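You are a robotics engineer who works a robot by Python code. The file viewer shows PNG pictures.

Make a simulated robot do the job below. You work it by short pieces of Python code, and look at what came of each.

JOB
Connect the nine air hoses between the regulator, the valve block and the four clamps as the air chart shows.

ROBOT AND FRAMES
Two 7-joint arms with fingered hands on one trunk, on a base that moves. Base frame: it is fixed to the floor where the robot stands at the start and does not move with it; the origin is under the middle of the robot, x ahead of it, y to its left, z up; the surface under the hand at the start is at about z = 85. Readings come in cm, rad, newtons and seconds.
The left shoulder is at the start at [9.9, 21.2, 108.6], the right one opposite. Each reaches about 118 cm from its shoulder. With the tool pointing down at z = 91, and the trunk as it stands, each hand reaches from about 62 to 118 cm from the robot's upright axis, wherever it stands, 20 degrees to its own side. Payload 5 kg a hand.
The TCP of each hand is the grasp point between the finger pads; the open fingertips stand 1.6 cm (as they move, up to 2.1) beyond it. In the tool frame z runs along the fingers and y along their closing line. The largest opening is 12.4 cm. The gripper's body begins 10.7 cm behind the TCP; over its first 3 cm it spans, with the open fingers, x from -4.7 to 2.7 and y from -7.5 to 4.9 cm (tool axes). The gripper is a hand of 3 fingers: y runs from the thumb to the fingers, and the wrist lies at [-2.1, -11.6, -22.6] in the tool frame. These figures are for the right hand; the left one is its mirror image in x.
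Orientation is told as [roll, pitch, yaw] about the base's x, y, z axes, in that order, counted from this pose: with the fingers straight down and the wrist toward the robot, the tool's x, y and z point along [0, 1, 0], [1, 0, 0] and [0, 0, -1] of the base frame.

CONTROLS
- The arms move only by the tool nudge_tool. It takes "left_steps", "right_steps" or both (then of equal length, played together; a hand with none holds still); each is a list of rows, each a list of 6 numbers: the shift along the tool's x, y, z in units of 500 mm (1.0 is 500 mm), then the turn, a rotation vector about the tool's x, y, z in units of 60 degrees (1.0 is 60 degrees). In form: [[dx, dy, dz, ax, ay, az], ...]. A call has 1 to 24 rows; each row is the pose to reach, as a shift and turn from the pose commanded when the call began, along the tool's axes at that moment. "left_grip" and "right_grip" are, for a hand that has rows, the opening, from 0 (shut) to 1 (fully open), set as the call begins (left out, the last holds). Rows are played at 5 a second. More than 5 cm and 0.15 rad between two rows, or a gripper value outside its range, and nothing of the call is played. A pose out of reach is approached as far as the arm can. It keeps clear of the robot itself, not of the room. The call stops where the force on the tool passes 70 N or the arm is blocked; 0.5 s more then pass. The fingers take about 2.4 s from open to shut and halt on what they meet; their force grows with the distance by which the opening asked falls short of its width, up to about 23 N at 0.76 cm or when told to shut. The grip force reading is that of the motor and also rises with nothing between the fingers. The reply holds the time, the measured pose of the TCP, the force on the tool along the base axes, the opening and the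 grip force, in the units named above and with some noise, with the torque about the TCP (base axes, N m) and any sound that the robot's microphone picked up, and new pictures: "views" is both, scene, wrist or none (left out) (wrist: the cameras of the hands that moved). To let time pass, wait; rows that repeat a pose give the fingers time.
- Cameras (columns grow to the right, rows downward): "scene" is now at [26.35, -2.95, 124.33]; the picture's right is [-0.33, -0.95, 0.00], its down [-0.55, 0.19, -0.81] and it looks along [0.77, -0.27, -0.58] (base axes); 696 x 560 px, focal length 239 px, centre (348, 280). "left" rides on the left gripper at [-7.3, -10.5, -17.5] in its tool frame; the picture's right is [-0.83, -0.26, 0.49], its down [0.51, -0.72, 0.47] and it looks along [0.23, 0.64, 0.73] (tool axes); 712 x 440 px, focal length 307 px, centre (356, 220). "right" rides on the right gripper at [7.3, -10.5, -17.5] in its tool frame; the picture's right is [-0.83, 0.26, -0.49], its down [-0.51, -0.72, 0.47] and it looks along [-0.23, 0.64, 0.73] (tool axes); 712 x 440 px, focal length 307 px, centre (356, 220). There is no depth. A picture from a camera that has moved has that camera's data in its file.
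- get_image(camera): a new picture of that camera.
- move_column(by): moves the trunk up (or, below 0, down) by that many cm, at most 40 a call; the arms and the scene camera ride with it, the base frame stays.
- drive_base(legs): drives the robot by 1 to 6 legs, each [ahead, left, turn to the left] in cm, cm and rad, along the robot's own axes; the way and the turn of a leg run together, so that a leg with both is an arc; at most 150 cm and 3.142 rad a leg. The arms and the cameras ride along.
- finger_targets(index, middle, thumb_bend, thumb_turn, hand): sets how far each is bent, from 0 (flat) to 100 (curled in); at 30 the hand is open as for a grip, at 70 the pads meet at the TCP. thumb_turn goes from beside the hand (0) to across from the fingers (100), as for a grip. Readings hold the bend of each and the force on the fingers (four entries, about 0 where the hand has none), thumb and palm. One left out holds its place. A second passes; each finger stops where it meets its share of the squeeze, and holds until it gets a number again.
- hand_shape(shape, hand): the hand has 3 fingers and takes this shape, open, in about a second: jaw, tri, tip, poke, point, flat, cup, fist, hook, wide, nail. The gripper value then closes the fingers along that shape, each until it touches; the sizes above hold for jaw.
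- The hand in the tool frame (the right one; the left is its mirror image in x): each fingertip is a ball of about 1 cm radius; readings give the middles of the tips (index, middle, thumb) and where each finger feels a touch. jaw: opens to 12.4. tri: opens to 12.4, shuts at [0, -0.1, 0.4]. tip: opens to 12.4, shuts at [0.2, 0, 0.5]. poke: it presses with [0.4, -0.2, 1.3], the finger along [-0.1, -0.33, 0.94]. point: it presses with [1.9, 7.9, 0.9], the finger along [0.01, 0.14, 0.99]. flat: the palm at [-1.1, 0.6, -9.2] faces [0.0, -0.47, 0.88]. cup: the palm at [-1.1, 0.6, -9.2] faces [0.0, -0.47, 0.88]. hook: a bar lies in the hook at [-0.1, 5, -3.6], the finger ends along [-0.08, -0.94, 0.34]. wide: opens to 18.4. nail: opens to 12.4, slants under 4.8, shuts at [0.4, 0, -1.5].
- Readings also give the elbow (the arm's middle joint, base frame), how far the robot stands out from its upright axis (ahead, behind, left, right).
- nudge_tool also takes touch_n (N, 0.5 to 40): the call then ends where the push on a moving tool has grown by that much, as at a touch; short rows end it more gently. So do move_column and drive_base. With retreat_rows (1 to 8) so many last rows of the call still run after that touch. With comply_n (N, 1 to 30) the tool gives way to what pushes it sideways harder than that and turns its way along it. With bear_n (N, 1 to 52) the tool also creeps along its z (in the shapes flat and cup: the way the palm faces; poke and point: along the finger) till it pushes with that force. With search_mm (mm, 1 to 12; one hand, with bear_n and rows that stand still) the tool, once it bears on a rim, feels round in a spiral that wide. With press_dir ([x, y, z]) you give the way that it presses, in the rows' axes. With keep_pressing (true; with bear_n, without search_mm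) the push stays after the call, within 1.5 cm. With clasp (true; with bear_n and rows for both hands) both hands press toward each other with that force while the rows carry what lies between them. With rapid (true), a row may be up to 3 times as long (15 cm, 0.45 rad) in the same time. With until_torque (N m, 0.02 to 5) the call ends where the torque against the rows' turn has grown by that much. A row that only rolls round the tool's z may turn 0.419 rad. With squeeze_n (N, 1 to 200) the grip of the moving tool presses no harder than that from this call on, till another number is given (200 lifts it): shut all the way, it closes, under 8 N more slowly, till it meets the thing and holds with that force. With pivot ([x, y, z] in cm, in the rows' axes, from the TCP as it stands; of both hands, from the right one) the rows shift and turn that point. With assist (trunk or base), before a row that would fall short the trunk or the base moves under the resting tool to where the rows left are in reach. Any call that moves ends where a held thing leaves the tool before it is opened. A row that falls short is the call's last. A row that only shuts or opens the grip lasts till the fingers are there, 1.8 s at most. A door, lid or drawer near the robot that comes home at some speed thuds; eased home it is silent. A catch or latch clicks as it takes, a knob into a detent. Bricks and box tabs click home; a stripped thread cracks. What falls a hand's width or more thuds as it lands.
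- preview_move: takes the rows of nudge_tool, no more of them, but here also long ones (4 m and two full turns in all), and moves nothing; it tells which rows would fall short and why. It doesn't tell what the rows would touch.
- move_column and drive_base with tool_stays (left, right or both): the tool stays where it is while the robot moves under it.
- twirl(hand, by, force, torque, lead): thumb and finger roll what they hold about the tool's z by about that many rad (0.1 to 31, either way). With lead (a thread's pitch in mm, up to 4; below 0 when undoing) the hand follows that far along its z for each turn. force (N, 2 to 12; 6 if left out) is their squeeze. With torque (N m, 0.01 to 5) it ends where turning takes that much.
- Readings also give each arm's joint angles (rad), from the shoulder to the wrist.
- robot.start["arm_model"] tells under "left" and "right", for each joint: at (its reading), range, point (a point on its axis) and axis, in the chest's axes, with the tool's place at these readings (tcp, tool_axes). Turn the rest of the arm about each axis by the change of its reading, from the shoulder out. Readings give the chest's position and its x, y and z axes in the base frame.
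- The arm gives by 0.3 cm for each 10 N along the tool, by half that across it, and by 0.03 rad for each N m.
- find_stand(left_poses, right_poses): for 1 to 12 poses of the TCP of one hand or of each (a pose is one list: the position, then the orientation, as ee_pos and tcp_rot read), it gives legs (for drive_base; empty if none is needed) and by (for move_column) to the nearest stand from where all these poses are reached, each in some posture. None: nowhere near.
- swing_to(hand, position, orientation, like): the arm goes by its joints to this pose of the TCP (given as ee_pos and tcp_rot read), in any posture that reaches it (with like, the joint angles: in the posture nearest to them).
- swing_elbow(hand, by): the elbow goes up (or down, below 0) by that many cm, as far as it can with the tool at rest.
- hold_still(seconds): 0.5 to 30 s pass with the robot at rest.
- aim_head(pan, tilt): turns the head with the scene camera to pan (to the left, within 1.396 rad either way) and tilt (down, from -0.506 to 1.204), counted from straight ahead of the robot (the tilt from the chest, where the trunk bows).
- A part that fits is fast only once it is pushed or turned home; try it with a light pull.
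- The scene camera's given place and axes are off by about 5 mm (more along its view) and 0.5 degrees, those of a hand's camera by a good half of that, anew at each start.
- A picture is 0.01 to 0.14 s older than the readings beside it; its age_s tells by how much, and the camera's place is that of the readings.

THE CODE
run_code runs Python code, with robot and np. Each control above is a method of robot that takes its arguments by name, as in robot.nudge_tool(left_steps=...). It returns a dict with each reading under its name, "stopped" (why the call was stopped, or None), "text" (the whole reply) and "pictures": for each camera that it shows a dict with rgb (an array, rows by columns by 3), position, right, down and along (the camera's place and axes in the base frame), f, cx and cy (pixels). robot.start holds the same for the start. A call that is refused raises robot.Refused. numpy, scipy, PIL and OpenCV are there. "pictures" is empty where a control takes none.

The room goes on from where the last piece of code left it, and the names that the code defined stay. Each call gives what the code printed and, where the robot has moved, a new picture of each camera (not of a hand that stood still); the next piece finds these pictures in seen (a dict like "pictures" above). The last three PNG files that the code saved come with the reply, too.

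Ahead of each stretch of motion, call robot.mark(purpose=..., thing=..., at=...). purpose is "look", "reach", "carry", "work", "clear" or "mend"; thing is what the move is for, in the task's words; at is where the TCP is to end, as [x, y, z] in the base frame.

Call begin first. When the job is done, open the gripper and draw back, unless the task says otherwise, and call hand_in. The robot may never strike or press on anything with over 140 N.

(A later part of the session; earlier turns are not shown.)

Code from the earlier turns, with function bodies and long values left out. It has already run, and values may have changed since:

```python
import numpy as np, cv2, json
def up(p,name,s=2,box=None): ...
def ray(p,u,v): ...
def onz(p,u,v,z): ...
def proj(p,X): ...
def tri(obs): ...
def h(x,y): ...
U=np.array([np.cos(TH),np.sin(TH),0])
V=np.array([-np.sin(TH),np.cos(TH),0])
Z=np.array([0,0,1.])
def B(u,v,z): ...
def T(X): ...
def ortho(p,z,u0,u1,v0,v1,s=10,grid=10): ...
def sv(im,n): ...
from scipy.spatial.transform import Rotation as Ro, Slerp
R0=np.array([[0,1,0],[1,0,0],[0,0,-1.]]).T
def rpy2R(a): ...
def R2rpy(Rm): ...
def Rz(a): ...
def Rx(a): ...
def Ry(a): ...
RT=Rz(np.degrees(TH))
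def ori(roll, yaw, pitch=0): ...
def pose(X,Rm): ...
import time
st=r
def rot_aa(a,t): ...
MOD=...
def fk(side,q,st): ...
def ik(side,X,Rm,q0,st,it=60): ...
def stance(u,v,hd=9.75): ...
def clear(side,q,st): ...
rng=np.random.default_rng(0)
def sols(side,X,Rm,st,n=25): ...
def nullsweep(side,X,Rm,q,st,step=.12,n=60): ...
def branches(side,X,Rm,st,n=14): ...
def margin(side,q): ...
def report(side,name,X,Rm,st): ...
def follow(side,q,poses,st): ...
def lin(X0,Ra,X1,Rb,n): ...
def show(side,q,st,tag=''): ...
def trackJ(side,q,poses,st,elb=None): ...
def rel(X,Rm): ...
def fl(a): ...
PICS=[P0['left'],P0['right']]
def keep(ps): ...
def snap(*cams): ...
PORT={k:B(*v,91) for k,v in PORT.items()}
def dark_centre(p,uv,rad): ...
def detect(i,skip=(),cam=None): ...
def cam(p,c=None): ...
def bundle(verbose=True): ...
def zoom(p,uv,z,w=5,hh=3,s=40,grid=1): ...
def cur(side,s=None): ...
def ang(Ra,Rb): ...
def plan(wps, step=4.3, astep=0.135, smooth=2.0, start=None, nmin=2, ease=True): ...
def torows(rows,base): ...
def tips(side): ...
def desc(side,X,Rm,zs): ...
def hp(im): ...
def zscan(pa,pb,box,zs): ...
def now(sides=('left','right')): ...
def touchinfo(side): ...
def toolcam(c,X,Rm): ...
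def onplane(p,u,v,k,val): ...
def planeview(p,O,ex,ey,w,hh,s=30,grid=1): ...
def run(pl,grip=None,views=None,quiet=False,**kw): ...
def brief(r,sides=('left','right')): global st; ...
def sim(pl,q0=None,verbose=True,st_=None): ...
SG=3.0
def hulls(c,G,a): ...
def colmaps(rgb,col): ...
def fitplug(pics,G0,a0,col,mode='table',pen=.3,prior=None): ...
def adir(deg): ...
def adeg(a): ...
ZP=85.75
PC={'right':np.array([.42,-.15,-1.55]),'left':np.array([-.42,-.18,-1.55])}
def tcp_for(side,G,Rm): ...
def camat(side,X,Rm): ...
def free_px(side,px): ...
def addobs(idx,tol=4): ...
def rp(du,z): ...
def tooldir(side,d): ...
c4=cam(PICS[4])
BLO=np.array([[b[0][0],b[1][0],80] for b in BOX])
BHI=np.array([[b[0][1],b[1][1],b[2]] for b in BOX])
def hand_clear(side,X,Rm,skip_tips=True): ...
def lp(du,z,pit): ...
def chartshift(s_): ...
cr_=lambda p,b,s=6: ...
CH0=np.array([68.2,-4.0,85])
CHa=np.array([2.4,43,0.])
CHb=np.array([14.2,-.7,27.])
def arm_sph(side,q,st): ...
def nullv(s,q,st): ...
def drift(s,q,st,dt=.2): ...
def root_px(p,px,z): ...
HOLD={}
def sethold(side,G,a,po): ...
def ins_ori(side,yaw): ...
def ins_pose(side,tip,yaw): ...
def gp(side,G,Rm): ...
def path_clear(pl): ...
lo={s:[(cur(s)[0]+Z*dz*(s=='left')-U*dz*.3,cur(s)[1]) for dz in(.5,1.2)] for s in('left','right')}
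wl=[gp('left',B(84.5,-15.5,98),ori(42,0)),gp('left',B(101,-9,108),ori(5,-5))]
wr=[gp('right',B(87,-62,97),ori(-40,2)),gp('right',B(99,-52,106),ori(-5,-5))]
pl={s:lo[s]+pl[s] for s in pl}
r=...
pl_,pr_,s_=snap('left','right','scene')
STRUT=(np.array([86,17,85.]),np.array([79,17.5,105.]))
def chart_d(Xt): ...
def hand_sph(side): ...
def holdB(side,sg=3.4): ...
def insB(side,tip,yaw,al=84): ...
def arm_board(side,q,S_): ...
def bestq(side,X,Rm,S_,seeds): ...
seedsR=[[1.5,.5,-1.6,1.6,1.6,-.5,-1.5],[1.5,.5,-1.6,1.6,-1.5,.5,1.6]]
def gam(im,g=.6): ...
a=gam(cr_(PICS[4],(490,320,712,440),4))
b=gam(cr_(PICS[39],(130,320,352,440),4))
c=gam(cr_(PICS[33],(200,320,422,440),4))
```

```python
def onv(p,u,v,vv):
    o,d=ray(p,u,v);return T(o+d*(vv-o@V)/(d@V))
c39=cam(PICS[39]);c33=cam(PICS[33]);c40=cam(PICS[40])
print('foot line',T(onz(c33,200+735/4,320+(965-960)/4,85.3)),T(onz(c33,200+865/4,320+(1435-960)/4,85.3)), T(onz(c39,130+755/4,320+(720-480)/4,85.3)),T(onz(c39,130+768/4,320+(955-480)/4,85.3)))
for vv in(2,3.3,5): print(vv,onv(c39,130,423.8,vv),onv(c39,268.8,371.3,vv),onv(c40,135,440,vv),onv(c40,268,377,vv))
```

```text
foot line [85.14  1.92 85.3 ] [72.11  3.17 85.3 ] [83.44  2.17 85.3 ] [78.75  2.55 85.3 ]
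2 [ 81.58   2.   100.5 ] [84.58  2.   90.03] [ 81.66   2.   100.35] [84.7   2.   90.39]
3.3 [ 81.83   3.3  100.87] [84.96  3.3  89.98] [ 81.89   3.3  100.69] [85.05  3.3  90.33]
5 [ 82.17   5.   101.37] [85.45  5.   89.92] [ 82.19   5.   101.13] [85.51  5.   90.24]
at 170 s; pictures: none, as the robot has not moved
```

```python
GUS=[]
for vv,u0,u1 in((2.4,69,86.3),(27.3,70.5,87.8)):
    for a in np.linspace(0,1,18):
        for b in np.linspace(0,1,12):
            z=85+a*22.5;uf=u0+(z-85)*.525;ub=u1-(z-85)*.29;u_=uf+(ub-uf)*b;GUS.append((u_,vv-(u_-82)*.08,z))
GUS=np.array(GUS)
from scipy.spatial import cKDTree
GT=cKDTree(GUS)
def chart_d(Xt):
    d=Xt-CH0;a=np.clip(d@CHa/(CHa@CHa),0,1);b=np.clip(d@CHb/(CHb@CHb),0,1)
    return np.minimum(np.linalg.norm(d-a[:,None]*CHa-b[:,None]*CHb,axis=1),GT.query(Xt)[0]-.4)
def hchart(side,X,Rm): H=hand_sph(side);return (chart_d(T(X+H[:,:3]@Rm.T))-H[:,3]).min()
for side,ks in(('right',('yB','bB','yA','bA','IN','y1','b1')),('left',('yA','bA','OUT'))):
  for k in ks:
    for al in(84,76):
      row=[]
      for yaw in(100,110,115,120,125,130,135,145,160):
        X,Rm=insB(side,PORT[k]-Z*1.35,yaw,al);row.append('%d:%.1f/%.1f'%(yaw,hand_clear(side,X,Rm)[0],hchart(side,X,Rm)))
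      print(side[0],k,al,' '.join(row))
```

```text
r yB 84 100:1.0/1.3 110:1.0/3.2 115:0.8/3.0 120:0.4/2.9 125:-1.1/3.1 130:-1.6/3.4 135:-1.6/3.9 145:-1.6/5.2 160:-1.6/6.1
r yB 76 100:1.2/1.2 110:1.2/4.4 115:1.2/4.2 120:0.5/4.2 125:-1.0/4.2 130:-1.6/4.5 135:-1.6/4.9 145:-1.6/6.0 160:-1.6/6.6
r bB 84 100:1.0/-1.3 110:1.0/0.5 115:1.0/-0.0 120:0.9/-0.4 125:0.7/-0.5 130:0.7/-0.3 135:-0.5/0.2 145:-1.6/1.7 160:-1.6/2.4
r bB 76 100:1.2/-1.6 110:1.2/1.5 115:1.2/1.0 120:1.2/0.7 125:1.2/0.7 130:1.2/0.9 135:-0.5/1.2 145:-1.6/2.4 160:-1.6/3.0
r yA 84 100:1.0/-4.4 110:0.7/-2.4 115:0.7/-0.5 120:0.5/1.5 125:-1.0/3.4 130:-1.6/5.4 135:-1.6/7.2 145:-1.6/8.1 160:-1.2/8.9
r yA 76 100:1.2/-3.8 110:1.2/-1.2 115:1.2/0.7 120:0.7/2.6 125:-0.9/4.5 130:-1.6/6.4 135:-1.6/8.2 145:-1.6/9.3 160:-1.6/9.9
r bA 84 100:1.0/-4.6 110:1.0/-2.6 115:1.0/-1.5 120:0.8/-0.7 125:0.7/0.7 130:0.7/2.1 135:-0.4/3.6 145:-1.6/5.7 160:-1.6/5.9
r bA 76 100:1.2/-4.4 110:1.2/-3.2 115:1.2/-1.7 120:1.2/-0.1 125:1.2/1.7 130:1.2/3.5 135:-0.4/4.9 145:-1.6/6.8 160:-1.6/6.9
r IN 84 100:0.9/2.5 110:0.7/3.5 115:0.7/3.8 120:0.7/4.1 125:0.5/4.6 130:-1.0/5.2 135:-1.6/5.9 145:-1.6/7.0 160:-1.6/7.9
r IN 76 100:1.2/3.3 110:1.2/4.2 115:1.2/4.4 120:1.2/4.6 125:0.7/5.0 130:-0.9/5.5 135:-1.6/6.0 145:-1.6/7.2 160:-1.6/7.9
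r y1 84 100:0.7/7.2 110:0.7/7.7 115:0.7/8.2 120:0.5/8.7 125:0.2/9.3 130:-0.5/10.0 135:-1.0/10.7 145:-1.4/11.3 160:-3.2/12.5
r y1 76 100:1.2/7.9 110:1.2/8.3 115:1.2/8.6 120:1.1/9.1 125:0.2/9.6 130:-0.5/10.2 135:-1.0/10.8 145:-1.5/11.3 160:-0.4/12.3
r b1 84 100:1.0/4.6 110:1.0/5.6 115:1.0/6.3 120:0.8/7.0 125:0.7/7.6 130:0.6/7.9 135:-0.3/8.2 145:-1.5/8.9 160:-1.1/10.3
r b1 76 100:1.2/5.1 110:1.2/5.9 115:1.2/6.4 120:1.2/7.0 125:1.2/7.7 130:1.2/8.0 135:-0.2/8.2 145:-1.6/8.8 160:-1.2/10.0
l yA 84 100:1.0/-1.7 110:0.8/0.8 115:0.7/1.9 120:0.6/3.2 125:0.6/3.0 130:0.6/2.9 135:0.6/3.0 145:0.6/3.6 160:0.3/5.4
l yA 76 100:1.2/-1.2 110:1.2/1.2 115:1.2/2.5 120:1.2/3.9 125:1.2/4.2 130:1.1/4.1 135:0.9/4.1 145:0.6/4.6 160:-0.1/6.2
l bA 84 100:1.0/-4.4 110:1.0/-2.4 115:0.8/-1.2 120:0.6/0.1 125:0.6/0.8 130:0.6/0.4 135:0.6/0.0 145:0.6/0.1 160:0.6/1.9
l bA 76 100:1.2/-4.5 110:1.2/-2.2 115:1.2/-0.8 120:1.2/0.6 125:1.2/1.9 130:1.2/1.4 135:1.2/1.2 145:1.2/1.2 160:1.2/2.7
l OUT 84 100:1.0/-1.2 110:1.0/0.0 115:1.0/0.8 120:1.0/0.9 125:1.0/1.1 130:1.0/1.4 135:1.0/2.0 145:1.0/3.3 160:1.0/4.6
l OUT 76 100:1.2/-0.4 110:1.2/0.6 115:1.2/1.3 120:1.2/1.8 125:1.2/1.8 130:1.2/2.0 135:1.2/2.3 145:1.2/3.4 160:1.2/4.8
at 170 s; pictures: none, as the robot has not moved
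```

```python
def insT(side,port,yaw,al):
    # plug seated upright, hand at angle al from the vertical (the plug has turned in the pinch)
    s=1 if side=='right' else -1;Rm=ori(-s*al,s*yaw);return port+Z*2.05-Rm@np.array([s*.42,-.15,-1.1]),Rm
for k in('yB','bB','yA','bA','OUT'):
    for al in(70,62):
      row=[]
      for yaw in(105,110,115,120,125,130,135,145,155):
        X,Rm=insT('right',PORT[k],yaw,al);row.append('%d:%.1f/%.1f'%(yaw,hand_clear('right',X,Rm)[0],hchart('right',X,Rm)))
      print(k,al,' '.join(row))
def shifted(du,dv,dz=0):
    S_=dict(st);S_['chest position']=np.array(st['chest position'])+B(du,dv,dz);return S_
t0=time.time()
for k,yaw,al in(('yB',118,70),('bB',128,70),('yA',122,70),('bA',130,70),('OUT',135,65)):
    X,Rm=insT('right',PORT[k],yaw,al)
    for du,dv in((0,0),(8,0),(8,10),(16,0),(16,10),(16,20)):
        b=bestq('right',X,Rm,shifted(du,dv),[[1.5,.5,-1.6,1.6,1.6,.5,-1.8],[1.5,.5,-1.6,1.6,-1.5,-.5,1.3]]);print(k,(du,dv),None if b is None else (round(float(b[0]),1),b[1]))
```

```text
yB 70 105:1.4/2.0 110:1.4/3.8 115:1.4/4.1 120:1.4/4.1 125:0.2/4.2 130:-0.4/4.5 135:-0.4/4.9 145:-0.4/6.0 155:-0.9/6.3
yB 62 105:1.7/1.9 110:1.7/3.6 115:1.7/5.2 120:1.4/5.2 125:1.1/5.3 130:0.7/5.5 135:0.3/5.8 145:-0.4/6.6 155:-1.0/6.8
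bB 70 105:1.4/-0.4 110:1.4/1.3 115:1.4/0.9 120:1.4/0.6 125:1.4/0.6 130:1.4/0.9 135:0.6/1.3 145:-0.4/2.6 155:-0.4/2.7
bB 62 105:1.7/-0.7 110:1.7/1.0 115:1.7/1.9 120:1.7/1.7 125:1.7/1.7 130:1.7/1.9 135:1.7/2.2 145:1.7/3.2 155:1.7/3.2
yA 70 105:1.4/-2.3 110:1.4/-0.5 115:1.4/1.3 120:1.4/3.2 125:0.3/5.1 130:-0.4/7.0 135:-0.4/8.7 145:-0.4/9.1 155:-0.9/9.5
yA 62 105:1.7/-0.1 110:1.7/1.0 115:1.7/2.6 120:1.4/4.2 125:1.1/5.9 130:0.7/7.7 135:0.3/9.4 145:-0.4/10.1 155:-1.0/10.4
bA 70 105:1.4/-4.2 110:1.4/-3.1 115:1.4/-1.4 120:1.4/0.4 125:1.4/2.2 130:1.4/3.9 135:0.7/5.4 145:-0.4/6.6 155:-0.4/6.6
bA 62 105:1.7/-3.8 110:1.7/-2.1 115:1.7/-0.6 120:1.7/1.1 125:1.7/2.8 130:1.7/4.4 135:1.7/6.1 145:1.7/7.6 155:1.7/7.6
OUT 70 105:1.5/-1.7 110:1.5/-0.4 115:1.5/0.4 120:1.5/1.0 125:1.5/1.6 130:0.6/1.6 135:-0.3/1.7 145:-0.3/2.6 155:-0.3/3.9
OUT 62 105:1.7/-1.7 110:1.7/-0.3 115:1.7/1.0 120:1.7/1.7 125:1.7/2.2 130:1.7/2.1 135:1.7/2.2 145:1.7/2.9 155:1.7/4.0
yB (0, 0) (8.4, array([ 1.32,  0.55, -1.66,  1.65,  2.02,  0.01, -2.23]))
yB (8, 0) (8.9, array([ 1.24,  0.62, -1.64,  1.85, -0.16, -0.14, -0.13]))
yB (8, 10) (8.4, array([ 1.27,  0.81, -1.67,  1.9 ,  1.74,  0.04, -2.03]))
yB (16, 0) (9.2, array([ 1.37,  0.64, -1.89,  2.02, -0.63, -0.35,  0.39]))
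yB (16, 10) (8.8, array([ 1.24,  0.87, -1.73,  2.08, -0.74, -0.16,  0.4 ]))
yB (16, 20) (8.1, array([ 1.41,  1.04, -1.93,  2.08,  1.24,  0.2 , -1.56]))
bB (0, 0) (9.7, array([ 1.31,  0.59, -1.64,  1.67, -0.47,  0.18,  0.2 ]))
bB (8, 0) (10.0, array([ 1.41,  0.63, -1.85,  1.87, -1.76, -0.09,  1.52]))
bB (8, 10) (9.6, array([ 1.23,  0.84, -1.63,  1.91, -0.43,  0.18,  0.08]))
bB (16, 0) (10.2, array([ 1.6 ,  0.58, -2.17,  2.04,  1.98,  0.37, -2.16]))
bB (16, 10) (10.0, array([ 1.26,  0.9 , -1.76,  2.09,  0.5 ,  0.05, -0.9 ]))
bB (16, 20) (9.3, array([ 1.28,  1.09, -1.78,  2.08,  0.07,  0.24, -0.48]))
yA (0, 0) (3.1, array([ 1.35,  0.37, -1.69,  1.53,  1.16,  0.  , -1.34]))
yA (8, 0) (4.6, array([ 1.24,  0.43, -1.61,  1.73,  0.19, -0.16, -0.49]))
yA (8, 10) (3.6, array([ 1.24,  0.63, -1.62,  1.83,  0.49, -0.06, -0.8 ]))
yA (16, 0) (5.9, array([ 1.33,  0.45, -1.82,  1.91, -0.42, -0.33,  0.18]))
yA (16, 10) (5.0, array([ 1.25,  0.67, -1.72,  2.  , -0.37, -0.2 ,  0.04]))
yA (16, 20) (3.4, array([ 1.23,  0.88, -1.71,  2.05,  2.11,  0.06, -2.47]))
bA (0, 0) (3.9, array([ 1.26,  0.41, -1.57,  1.57, -0.95,  0.18,  0.64]))
bA (8, 0) (4.7, array([ 1.38,  0.45, -1.81,  1.77,  2.23,  0.07, -2.44]))
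bA (8, 10) (4.2, array([ 1.24,  0.66, -1.63,  1.86, -0.96,  0.1 ,  0.62]))
bA (16, 0) (5.3, array([ 1.36,  0.47, -1.86,  1.94, -0.52, -0.22,  0.25]))
bA (16, 10) (4.9, array([ 1.43,  0.66, -1.96,  2.03,  2.02,  0.18, -2.31]))
bA (16, 20) (4.0, array([ 1.22,  0.91, -1.7 ,  2.07, -0.29,  0.09, -0.12]))
OUT (0, 0) (-0.6, array([ 1.73,  0.03, -2.24,  1.33, -2.04, -0.37,  2.34]))
OUT (8, 0) (1.7, array([ 1.6 ,  0.17, -2.03,  1.56,  1.36,  0.14, -1.28]))
OUT (8, 10) (1.8, array([ 1.76,  0.27, -2.25,  1.69, -1.73, -0.33,  1.87]))
OUT (16, 0) (4.8, array([ 1.75,  0.08, -2.25,  1.74,  2.07,  0.38, -1.85]))
OUT (16, 10) (4.2, array([ 1.72,  0.31, -2.23,  1.88, -1.25, -0.32,  1.31]))
OUT (16, 20) (2.8, array([ 1.71,  0.54, -2.23,  1.97, -1.64, -0.26,  1.58]))
at 170 s; pictures: none, as the robot has not moved
```

```python
tp=np.array([PORT[k]+Z*dz for k in('yA','bA','yB','bB','IN','b4','yD') for dz in(0,6)])
best=[]
for i in range(60000):
    o=ori(rng.uniform(-80,10),rng.uniform(-130,0),rng.uniform(-40,50));X=B(rng.uniform(100,128),rng.uniform(-5,35),rng.uniform(96,120))
    c=camat('left',X,o);w=(tp-c['position'])@c['along']
    if (w<5).any() or not free_px('left',proj(c,tp)).all(): continue
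    H=hand_sph('left');Ct=T(X+H[:,:3]@o.T)
    if Ct[:,0].max()>128 or np.linalg.norm(Ct[16]-[31,16,136])>88: continue
    dd=np.linalg.norm(np.maximum(np.abs(Ct-[95,0,99])-[11,40,15],0),axis=1)-H[:,3]
    if dd.min()<1.5: continue
    d=T(c['position']-PORT['IN']);best.append((np.linalg.norm(d)-.5*d[0],X,o))
best.sort(key=lambda b:b[0]);print(len(best))
Xl,Rl=cur('left')
for d,X,o in best[:8]:
    c=camat('left',X,o);print('%.0f'%d,T(X),np.degrees(Ro.from_matrix(RT.T@o@R0.T).as_euler('xyz')).round(),'cam',T(c['position']).round(),proj(c,np.array([PORT[k] for k in('OUT','bA','IN','bD')])).round().tolist())
    sim(plan({'left':[(B(104,-3,116),ori(0,-20)),(X,o)]}))
```

```text
413
36 [115.16  16.62 100.21] [  5.  -0. -98.] cam [108.  28. 117.] [[775.0, 304.0], [622.0, 179.0], [444.0, 99.0], [343.0, 25.0]]
sim left 17 rows bad 0 minclr [ 8.9  9.1 66.7] low 115.4 mg 0.39 dq 0.27 q [ 1.57  0.51 -1.4   0.77  2.05 -1.37 -1.59] elb [ 74.  36. 127.]
  arm-arm 17.6
37 [111.47   9.69 106.76] [  3. -10. -98.] cam [105.  24. 122.] [[912.0, 563.0], [691.0, 342.0], [486.0, 207.0], [386.0, 112.0]]
sim left 17 rows bad 0 minclr [ 8.9  9.9 66.7] low 116.0 mg 0.39 dq 0.27 q [ 1.56  0.57 -1.32  0.99  2.14 -1.34 -1.42] elb [ 72.  39. 128.]
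  arm-arm 17.6
38 [111.72   7.55 108.77] [ -1.   1. -94.] cam [106.  18. 126.] [[795.0, 543.0], [661.0, 363.0], [485.0, 209.0], [379.0, 80.0]]
sim left 16 rows bad 0 minclr [ 9.   9.9 66.7] low 116.1 mg 0.39 dq 0.25 q [ 1.65  0.51 -1.41  0.99  2.03 -1.37 -1.22] elb [ 74.  36. 131.]
  arm-arm 17.6
38 [112.48   0.04 111.57] [  -9.   32. -120.] cam [108.   2. 132.] [[652.0, 309.0], [579.0, 245.0], [428.0, 169.0], [227.0, 28.0]]
sim left 20 rows bad 0 minclr [ 8.9  9.9 66.7] low 116.1 mg 0.35 dq 0.20 q [ 1.81  0.14 -1.65  0.78  1.76 -1.65 -1.36] elb [ 79.  19. 137.]
  arm-arm 17.6
38 [114.21  11.22 108.13] [ -4.  -1. -85.] cam [107.  21. 126.] [[766.0, 538.0], [663.0, 357.0], [511.0, 192.0], [424.0, 58.0]]
sim left 15 rows bad 0 minclr [ 9.   9.9 66.7] low 116.1 mg 0.39 dq 0.27 q [ 1.64  0.51 -1.39  0.88  2.04 -1.35 -1.17] elb [ 74.  36. 130.]
  arm-arm 17.6
38 [114.42   2.59 112.34] [  -5.   37. -128.] cam [108.   4. 133.] [[637.0, 214.0], [558.0, 168.0], [399.0, 124.0], [171.0, 25.0]]
sim left 21 rows bad 0 minclr [ 9.   9.9 66.7] low 116.1 mg 0.39 dq 0.20 q [ 1.84  0.2  -1.69  0.88  1.7  -1.6  -1.51] elb [ 79.  22. 139.]
  arm-arm 17.6
38 [111.07  15.37 103.13] [-10.  -9. -72.] cam [103.  26. 120.] [[658.0, 591.0], [608.0, 379.0], [506.0, 195.0], [468.0, 66.0]]
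sim left 14 rows bad 0 minclr [ 8.9  7.5 66.7] low 116.0 mg 0.39 dq 0.31 q [ 1.51  0.67 -1.34  1.03  2.14 -1.19 -1.04] elb [ 69.  43. 126.]
  arm-arm 17.5
38 [111.34  12.57 105.74] [  3.  -6. -93.] cam [104.  25. 122.] [[786.0, 491.0], [643.0, 310.0], [474.0, 179.0], [385.0, 76.0]]
sim left 16 rows bad 0 minclr [ 9.   9.9 66.7] low 116.1 mg 0.39 dq 0.27 q [ 1.57  0.62 -1.37  1.05  2.09 -1.28 -1.34] elb [ 71.  41. 128.]
  arm-arm 17.6
at 170 s; pictures: none, as the robot has not moved
```

```python
g0=onz(cam(PICS[42]),238,336,ZP);GR,aR,i2,s2=fitplug([PICS[42]],g0,adir(-88),'k');print(T(GR),adeg(aR),s2);sv(i2,'a.png')
SP=3.35   # pinch position from the tip
def pickB(side,G,a,dz=0,du=0,pit=0,phi=0):
    yaw=adeg(a)-(90 if side=='right' else -90);o=ori(phi*(1 if side=='right' else -1),yaw,pit)
    P=G-a*(SP-SG)+o[:,1]*du;return (tcp_for(side,np.r_[P[:2],86.25+dz],o),o)
PARK=(B(115.5,19,100.5),ori(2,-96,0))
Xr,Rr_=cur('right')
wl=[(B(104,-3,116),ori(0,-25)),(B(114,16,110),ori(0,-80)),PARK]
wr=[(B(92,-58,103),ori(-5,60)),(B(90,-57,99),ori(0,140)),pickB('right',GR,aR,7)]
pl=plan({'left':wl,'right':wr},astep=.145,smooth=2);q_=sim(pl);path_clear(pl)
print(hand_clear('right',*pickB('right',GR,aR)))
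HOLD['right']=holdB('right',SP)
p2=plan({'right':[pickB('right',GR,aR,0),pickB('right',GR,aR,8),(B(86,-40,100),ori(-15,120)),(B(90,-15,101),ori(-65,105)),insB('right',PORT['IN']+Z*2.5,110),insB('right',PORT['IN']-Z*1.35,110)]},start={'right':pl['right'][-1]});sim(p2,q_);path_clear(p2)
```

```text
[ 91.69 -58.53  85.75] -92.35035337797044 1.7763088941574097
sim left 24 rows bad 0 minclr [ 8.9  9.3 66.3] low 115.6 mg 0.38 dq 0.21 q [ 1.57  0.48 -1.39  0.67  2.04 -1.42 -1.58] elb [ 74.  35. 128.]
sim right 24 rows bad 0 minclr [38.7 46.8 11.7] low 107.6 mg 0.11 dq 0.31 q [ 1.72  0.89 -1.98  1.15  1.89 -1.76 -2.89] elb [ 63. -62. 132.]
  arm-arm 17.7
  hand-board left (9.0, 0, 0)
  hand-board right (8.5, 1, 16)
(1.5, 1, 16)
sim right 25 rows bad 0 minclr [ 3.5 15.3 14.6] low 86.4 mg 0.08 dq 0.63 q [ 0.87  0.7  -1.19  1.76  0.32  0.05 -0.97] elb [ 56. -55. 106.]
  arm-arm 22.6
  hand-board right (0.7, 11, 0)
at 170 s; pictures: a.png
```

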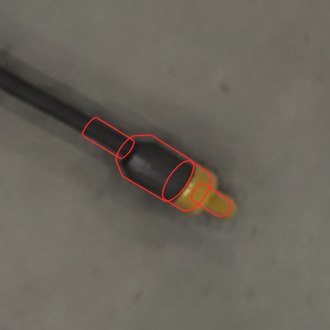

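```python
print(PC, HOLD)
snap('left','right','scene')
print(len(PICS))
```

```text
{'right': array([ 0.42, -0.15, -1.55]), 'left': array([-0.42, -0.18, -1.55])} {'right': (array([ 0.77, -0.15, -1.1 ]), array([1., 0., 0.])), 'left': (array([-0.51, -0.15, -0.93]), array([0.71, 0.  , 0.71]))}
pic 43 left
pic 44 right
45
at 170 s; pictures: none, as the robot has not moved
```

```python
for i in (42,43,44): print(i,PICS[i].get('side'))
p=robot.get_image(camera='scene')['pictures']['scene'];SC=p
up(p,'a.png',2)
up(PICS[43],'b.png',2);up(PICS[44],'c.png',2)
```

```text
42 right
43 left
44 right
at 170 s; pictures: a.png, b.png, c.png
```

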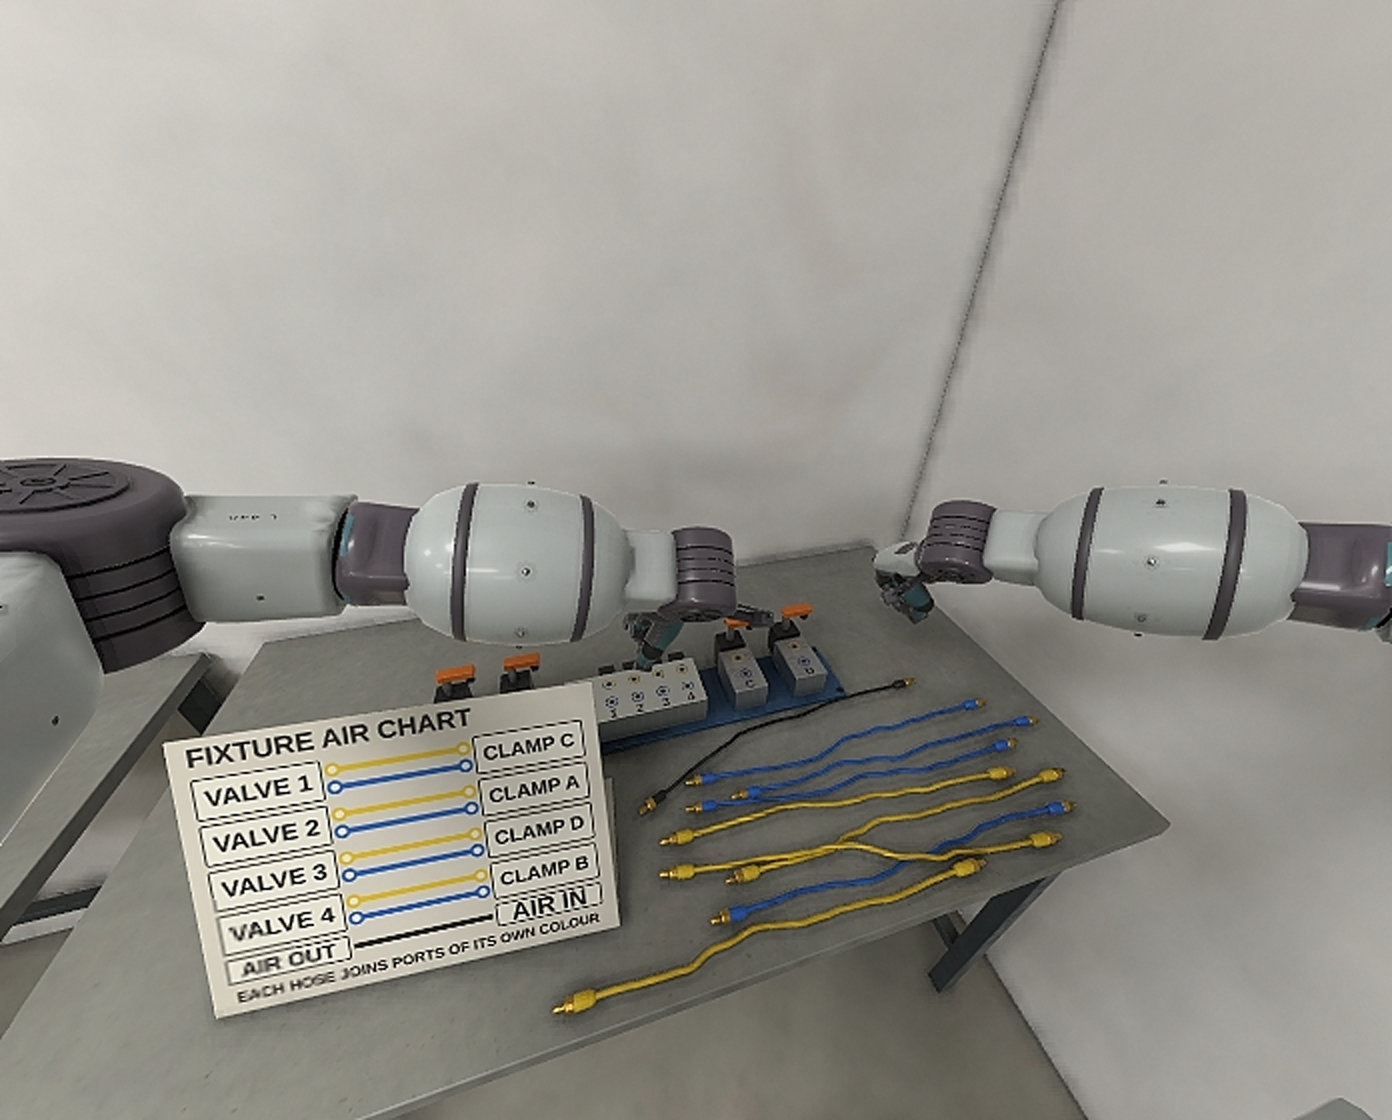

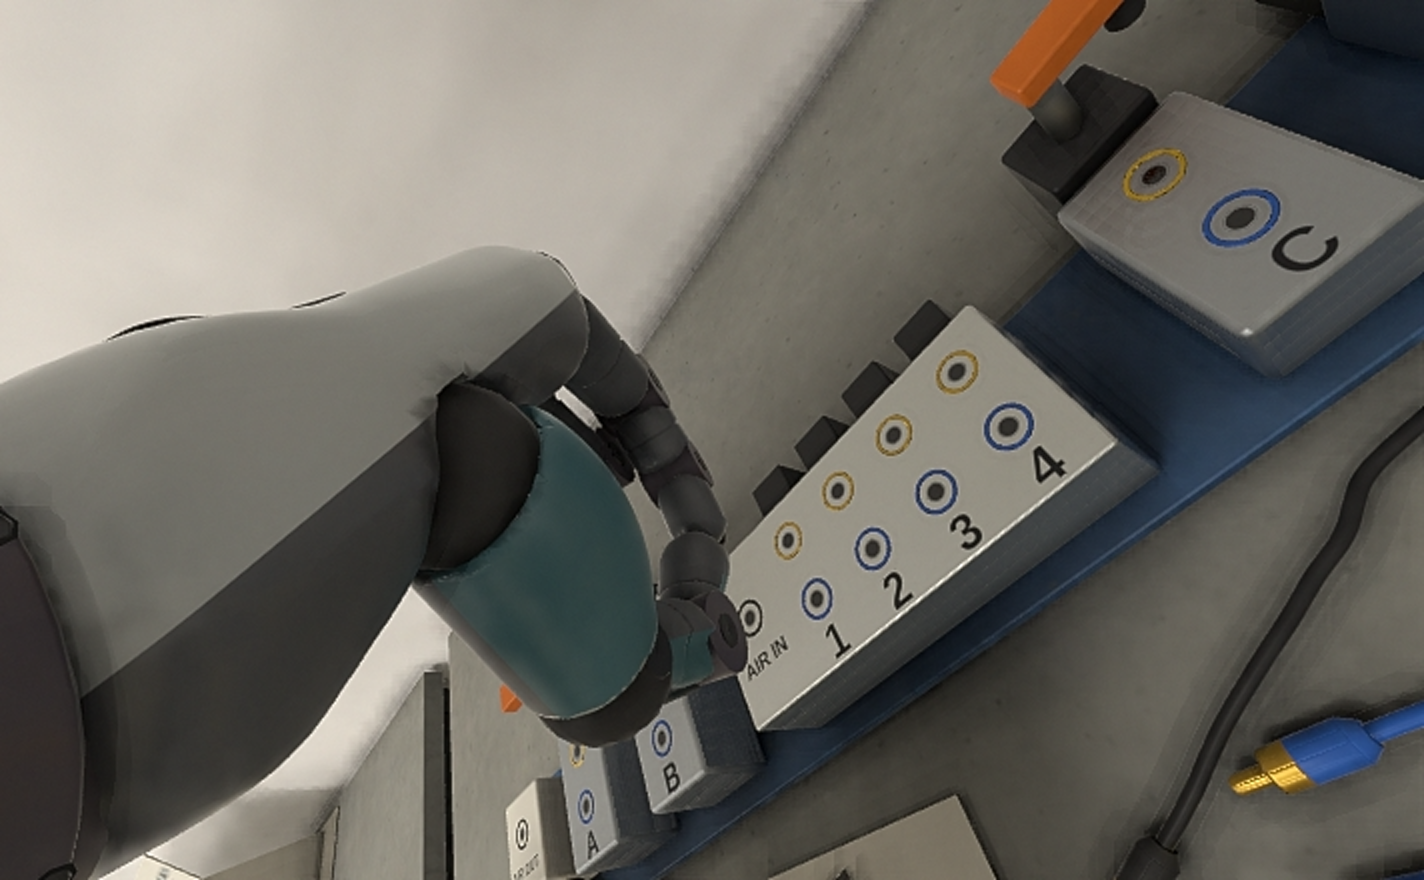

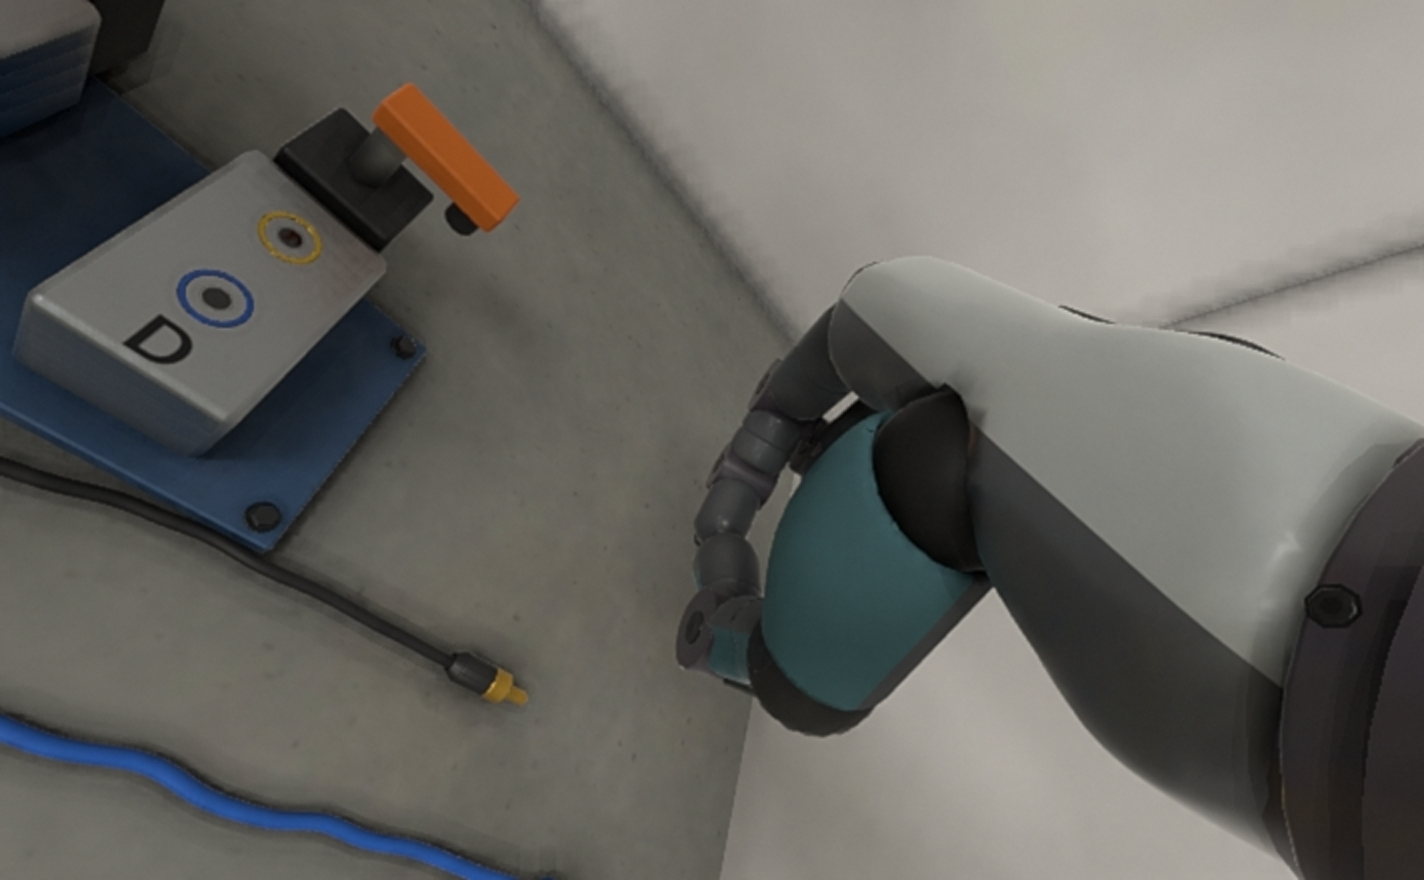

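```python
print(T(GR),adeg(aR))
q1=sim(pl);path_clear(pl)
for i in range(0,24,3): print(i,T(pl['right'][i][0]),T(pl['left'][i][0]))
print(MOD['right']['rg'])
```

```text
[ 91.69 -58.53  85.75] -92.35035337797044
sim left 24 rows bad 0 minclr [ 8.9  9.3 66.3] low 115.6 mg 0.38 dq 0.21 q [ 1.57  0.48 -1.39  0.67  2.04 -1.42 -1.58] elb [ 74.  35. 128.]
sim right 24 rows bad 0 minclr [38.7 46.8 11.7] low 107.6 mg 0.11 dq 0.31 q [ 1.72  0.89 -1.98  1.15  1.89 -1.76 -2.89] elb [ 63. -62. 132.]
  arm-arm 17.7
  hand-board left (9.0, 0, 0)
  hand-board right (8.5, 1, 16)
0 [ 93.99 -57.79 101.34] [ 93.77 -11.58 103.55]
3 [ 93.26 -57.87 101.95] [ 97.53  -8.43 108.12]
6 [ 92.46 -57.95 102.62] [101.65  -4.97 113.14]
9 [ 91.74 -57.87 102.47] [105.32  -0.48 115.21]
12 [ 91.12 -57.56 101.24] [108.41   5.38 113.35]
15 [ 90.5  -57.25 100.  ] [111.5   11.25 111.5 ]
18 [ 90.22 -57.11  98.02] [114.15  16.31 108.73]
21 [ 91.23 -57.59  93.29] [115.17  18.35 102.57]
[[-1.15  2.97]
 [-0.4   2.57]
 [-2.57  2.57]
 [ 0.03  2.51]
 [-2.86  2.86]
 [-2.01  2.01]
 [-3.    3.  ]]
at 170 s; pictures: none, as the robot has not moved
```

```python
np.set_printoptions(precision=2,suppress=True,linewidth=200)
def simq(pl,q0,s='right',S_=None):
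    S_=S_ or st;q=q0[s];prev=fk(s,q,S_)[:2]
    for i,(X,Rm) in enumerate(pl[s]):
        qp=q;q=drift(s,q,S_)
        for Xi,Ri in lin(prev[0],prev[1],X,Rm,2): q,ok=ik(s,Xi,Ri,q,S_)
        prev=(X,Rm);print(i,T(X).round(1),q,'ok' if ok else 'BAD','elb',T(fk(s,q,S_)[2][3]).round(),np.round(clear(s,q,S_),1))
pk=pickB('right',GR,aR,0)
q2=sim(plan({'right':[pk]},start={'right':pl['right'][-1]}),q1)
for yaw in (95,110,125):
    X,Rm=insB('right',PORT['IN']+Z*3,yaw)
    print(yaw,T(X),'x',T(Rm[:,0]),'y',T(Rm[:,1]),'z',T(Rm[:,2]),'wrist',T(X+Rm@[-2.1,-11.6,-22.6]),'cam',T(X+Rm@[7.3,-10.5,-17.5]))
    p2=plan({'right':[(pk[0]+Z*5,pk[1]),(B(92,-48,100),ori(-10,140)),(B(94,-28,102),ori(-45,yaw)),(X+Z*2,Rm),(X,Rm)]},start={'right':pk})
    sim(p2,q2);path_clear(p2)
    if yaw==110: simq(p2,q2)
```

```text
sim right 4 rows bad 0 minclr [49.9 47.  23.2] low 100.6 mg 0.07 dq 0.04 q [ 1.6   0.84 -1.96  1.05  1.87 -1.69 -2.94] elb [ 64. -60. 128.]
  arm-arm 40.9
95 [99.55 -2.1  97.82] x [-0.1  -0.01 -0.99] y [-0.09  1.    0.  ] z [ 0.99  0.09 -0.1 ] wrist [ 78.39 -15.59 102.27] cam [ 82.36 -14.14  92.39]
sim right 23 rows bad 0 minclr [ 2.8 10.4 15.1] low 90.8 mg 0.07 dq 0.58 q [ 0.75  0.63 -1.05  1.91 -0.32 -0.33 -0.41] elb [ 53. -52. 102.]
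  arm-arm 20.5
  hand-board right (5.2, 11, 0)
110 [99.42 -1.73 97.82] x [-0.1  -0.04 -0.99] y [-0.34  0.94  0.  ] z [ 0.93  0.34 -0.1 ] wrist [ 82.48 -20.24 102.27] cam [ 85.94 -17.81  92.39]
sim right 21 rows bad 0 minclr [ 4.7 15.2 15.8] low 90.8 mg 0.07 dq 0.19 q [ 1.29  0.76 -1.68  1.83  1.72  0.29 -2.1 ] elb [ 63. -57. 118.]
  arm-arm 21.4
  hand-board right (5.0, 11, 0)
0 [ 91.6 -57.8  85.8] [ 1.61  0.85 -1.95  1.07  1.87 -1.71 -2.93] ok elb [ 64. -60. 129.] [50.5 47.2 24.3]
1 [ 91.6 -57.4  88.5] [ 1.65  0.88 -1.93  1.11  1.88 -1.74 -2.89] ok elb [ 63. -61. 130.] [49.8 47.7 23.5]
2 [ 91.6 -56.2  91.3] [ 1.67  0.91 -1.9   1.15  1.93 -1.76 -2.8 ] ok elb [ 63. -62. 131.] [48.  48.4 22.6]
3 [ 91.7 -54.3  93.4] [ 1.68  0.94 -1.86  1.19  2.   -1.74 -2.68] ok elb [ 62. -63. 132.] [45.7 49.  21.8]
4 [ 91.8 -52.3  95.4] [ 1.69  0.97 -1.83  1.23  2.08 -1.71 -2.56] ok elb [ 61. -64. 132.] [43.4 49.6 21. ]
5 [ 91.9 -50.4  97.5] [ 1.71  1.   -1.81  1.28  2.15 -1.66 -2.43] ok elb [ 59. -65. 133.] [41.1 50.2 20.1]
6 [ 92.  -48.3  99.2] [ 1.72  1.04 -1.78  1.34  2.2  -1.58 -2.32] ok elb [ 58. -66. 133.] [38.7 50.5 19.3]
7 [ 92.3 -45.5 100.2] [ 1.72  1.08 -1.75  1.43  2.24 -1.46 -2.24] ok elb [ 56. -67. 133.] [36.  50.1 18.4]
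8 [ 92.6 -42.1 100.6] [ 1.7   1.12 -1.73  1.53  2.26 -1.3  -2.18] ok elb [ 55. -68. 133.] [32.8 48.9 17.5]
9 [ 92.9 -38.8 100.9] [ 1.68  1.16 -1.71  1.63  2.26 -1.13 -2.14] ok elb [ 53. -69. 133.] [29.6 46.9 16.7]
10 [ 93.3 -35.4 101.3] [ 1.65  1.19 -1.7   1.73  2.25 -0.95 -2.1 ] ok elb [ 52. -70. 132.] [26.4 44.5 16.1]
11 [ 93.6 -32.1 101.6] [ 1.62  1.2  -1.69  1.82  2.23 -0.76 -2.05] ok elb [ 51. -70. 132.] [23.1 41.9 15.8]
12 [ 94.  -28.6 101.8] [ 1.6   1.2  -1.7   1.9   2.19 -0.56 -2.01] ok elb [ 51. -70. 131.] [19.7 39.  15.8]
13 [ 94.7 -24.7 101.7] [ 1.57  1.17 -1.71  1.95  2.13 -0.39 -2.  ] ok elb [ 52. -69. 131.] [16.3 35.6 16.4]
14 [ 95.5 -20.6 101.4] [ 1.53  1.12 -1.71  1.97  2.08 -0.25 -2.02] ok elb [ 54. -68. 129.] [12.9 31.9 17.6]
15 [ 96.4 -16.4 101. ] [ 1.5   1.06 -1.73  1.98  2.03 -0.11 -2.05] ok elb [ 56. -66. 128.] [10.  28.2 19.2]
16 [ 97.3 -12.2 100.7] [ 1.47  0.98 -1.74  1.96  1.98  0.03 -2.08] ok elb [ 59. -64. 126.] [ 7.8 24.5 21.3]
17 [ 98.1  -8.1 100.3] [ 1.42  0.9  -1.74  1.94  1.93  0.15 -2.13] ok elb [ 61. -62. 124.] [ 6.1 20.8 23.8]
18 [98.9 -4.2 99.8] [ 1.36  0.82 -1.71  1.89  1.85  0.24 -2.15] ok elb [ 63. -59. 121.] [ 5.6 17.2 26.5]
19 [99.4 -2.  98.6] [ 1.31  0.77 -1.69  1.85  1.76  0.28 -2.13] ok elb [ 63. -57. 119.] [ 4.9 15.4 28.3]
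20 [99.4 -1.7 97.8] [ 1.29  0.76 -1.68  1.83  1.72  0.29 -2.1 ] ok elb [ 63. -57. 118.] [ 4.7 15.2 28.7]
125 [99.21 -1.4  97.82] x [-0.09 -0.06 -0.99] y [-0.57  0.82  0.  ] z [ 0.81  0.57 -0.1 ] wrist [ 87.63 -23.67 102.27] cam [ 90.35 -20.42  92.39]
sim right 20 rows bad 0 minclr [ 5.6 18.9 16.9] low 90.8 mg 0.01 dq 0.17 q [ 0.87  0.69 -1.04  1.71  2.35 -0.42 -2.98] elb [ 56. -55. 106.]
  arm-arm 21.7
  hand-board right (1.0, 17, 0)
at 170 s; pictures: none, as the robot has not moved
```

```python
robot.mark(purpose='reach',thing='black hose (right plug)',at=fl(pk[0]))
r=run(pl,grip={'right':.21},views='both')
pR=cam(PICS[-1]) if PICS[-1]['side']=='right' else cam(PICS[-2])
G,a,ov,sc=fitplug([pR],GR,aR,'k');print(T(G),adeg(a),sc);sv(ov,'a.png')
tips('right')
```

```text
l t=175.6 tcp [115.48  19.4  100.07] F [0.1 0.3 0.2] gap 0.0 grip 10.1 q [ 1.56  0.47 -1.37  0.65  2.02 -1.44 -1.59] clr [ 23.4   9.  104.4]
r t=175.6 tcp [ 91.34 -57.6   91.43] F [ 0.1 -0.2  0. ] gap 2.65 grip 0.0 q [ 1.7   0.89 -1.96  1.14  1.88 -1.77 -2.88] clr [49.5 47.8 23.5]
pic 45 left
pic 46 right
[ 91.28 -58.67  85.75] -94.50786997340184 2.4311070442199707
right tips [ 0.43  2.34 -1.53] [ 0.29 -2.38 -1.65] world [ 89.   -57.9   92.99] [ 93.72 -58.    93.06] ff [0.0, 0.1, 0.0, 0.1, 0.1, 0.1]
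at 176 s; pictures: scene, right, left, a.png
```

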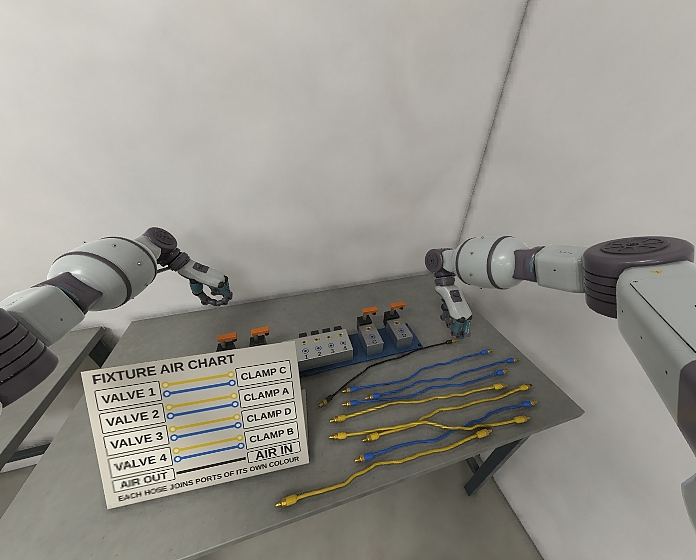

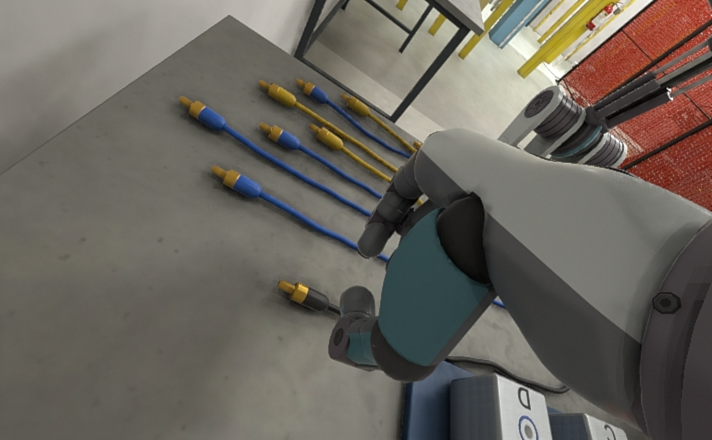

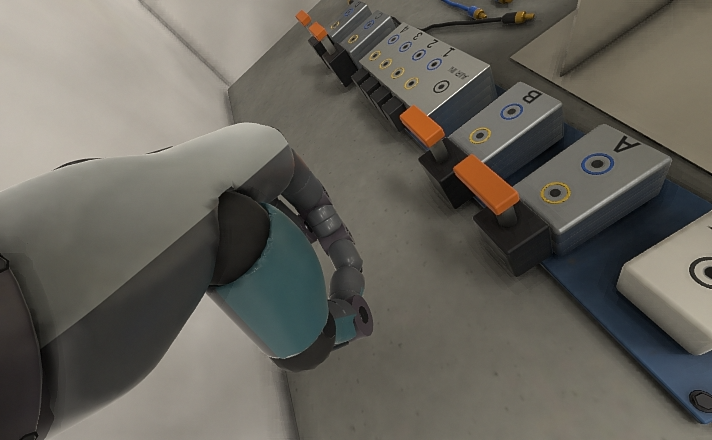

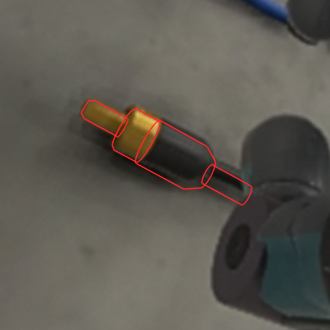

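```python
sv(np.hstack([gam(zoom(pR,(91.4,-59),85.75,4,3,70,1)),gam(zoom(cam(PICS[44]),(91.4,-59),85.75,4,3,70,1))]),'a.png')
```

```text
at 176 s; pictures: a.png
```

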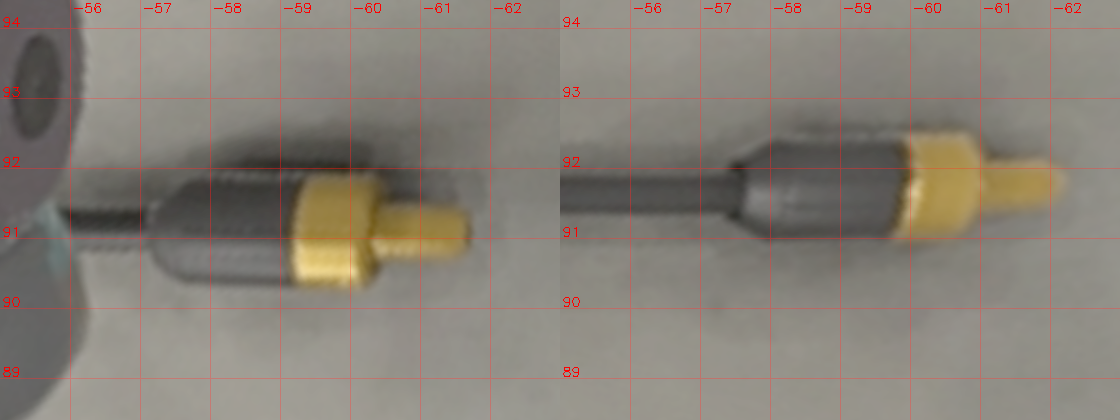

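```python
def colmaps(rgb,col):
    f=rgb.astype(np.float32)+4;Rr,G,Bl=f[...,0],f[...,1],f[...,2];sg=lambda x:np.clip(x+.5,0,1)
    warm=sg(((Rr+G)/2/Bl-1.55)/.6)
    if col=='b': return sg((Bl/Rr-1.75)/1.0)*sg((Bl/G-1.2)/.2),warm
    if col=='k': return .3+.25*(sg((62-f.max(2))/25)*sg((Bl/G-.96)/.06)-.3)-.5*warm,warm
    ye=sg((G/Rr-.765)/.1);return warm*(.35+.65*ye),warm*(1-.65*ye)
print([ (i,PICS[i]['side']) for i in range(38,47)])
for i in (44,46): print(T(cam(PICS[i])['position']),PICS[i].get('age_s'))
G,a,ov,sc=fitplug([cam(PICS[44]),pR],B(91.45,-58.9,86.4),adir(-90),'k',mode='3d');print(T(G),T(a),sc);sv(ov,'a.png')
for i in (40,42,44,46):
    if PICS[i]['side']=='right':
        g,a_,o_,s_=fitplug([cam(PICS[i])],B(91.45,-58.9,85.75),adir(-90),'k');print(i,T(g),adeg(a_),s_,T(cam(PICS[i])['position']))
sv(np.hstack([gam(zoom(p_,(82,-71),85.75,7,6,35,1)) for p_ in (pR,cam(PICS[44]),SC)]),'b.png')
```

```text
[(38, 'left'), (39, 'left'), (40, 'left'), (41, 'left'), (42, 'right'), (43, 'left'), (44, 'right'), (45, 'left'), (46, 'right')]
[ 83.92 -43.99 114.94] 0.052
[101.76 -65.11 109.1 ] 0.045
[ 91.5  -58.81  85.96] [-0.   -0.95  0.31] 2.0708765983581543
42 [ 91.69 -58.48  85.75] -92.16526405850135 0.8427416086196899 [ 83.92 -43.83 114.98]
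44 [ 91.71 -58.74  85.75] -89.6136655022529 0.7655763030052185 [ 83.92 -43.99 114.94]
46 [ 91.05 -58.58  85.75] -88.57840878476595 1.342440128326416 [101.76 -65.11 109.1 ]
at 176 s; pictures: a.png, b.png
```

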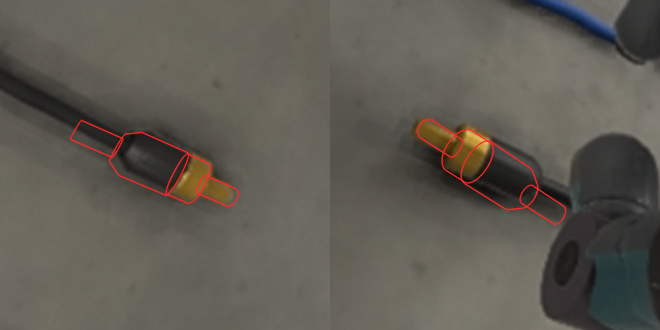

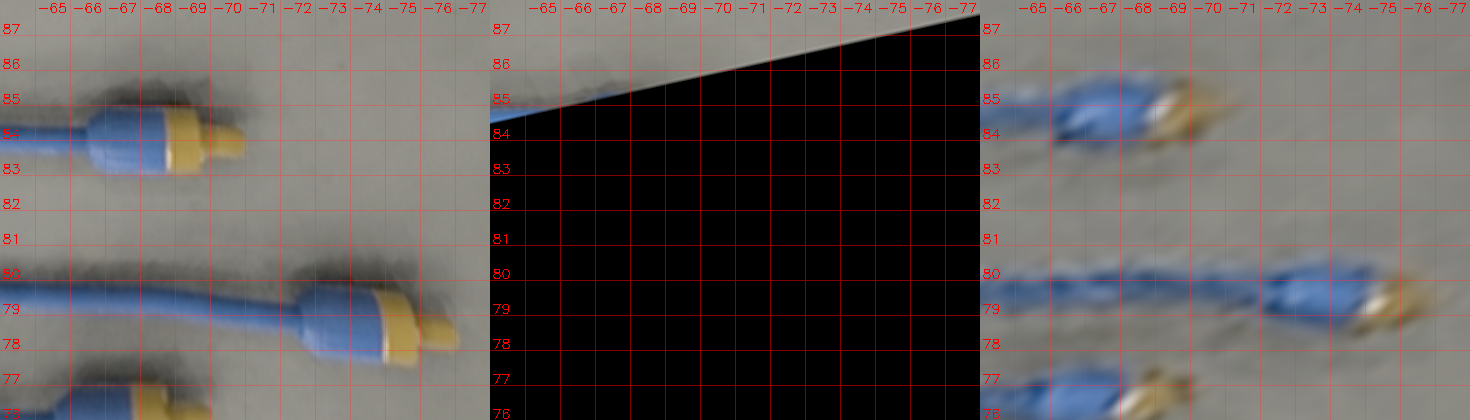

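```python
GR=B(91.38,-58.7,85.75);aR=adir(-90)
pk=pickB('right',GR,aR,0)
r=run({'right':desc('right',pk[0],pk[1],[88.6,86.4,85.3,84.9])},touch_n=6,views='wrist');tips('right')
```

```text
r t=178.8 tcp [ 91.41 -57.94  84.94] F [ 0.   0.7 -0.4] gap 2.65 grip 0.1 q [ 1.61  0.84 -1.99  1.06  1.87 -1.69 -2.97] clr [50.5 46.7 24.9]
pic 47 right
right tips [ 0.43  2.34 -1.53] [ 0.29 -2.38 -1.65] world [ 89.07 -58.37  86.48] [ 93.79 -58.23  86.58] ff [0.0, 0.0, 0.1, 0.1, 0.0, 0.0]
at 179 s; pictures: scene, right
```

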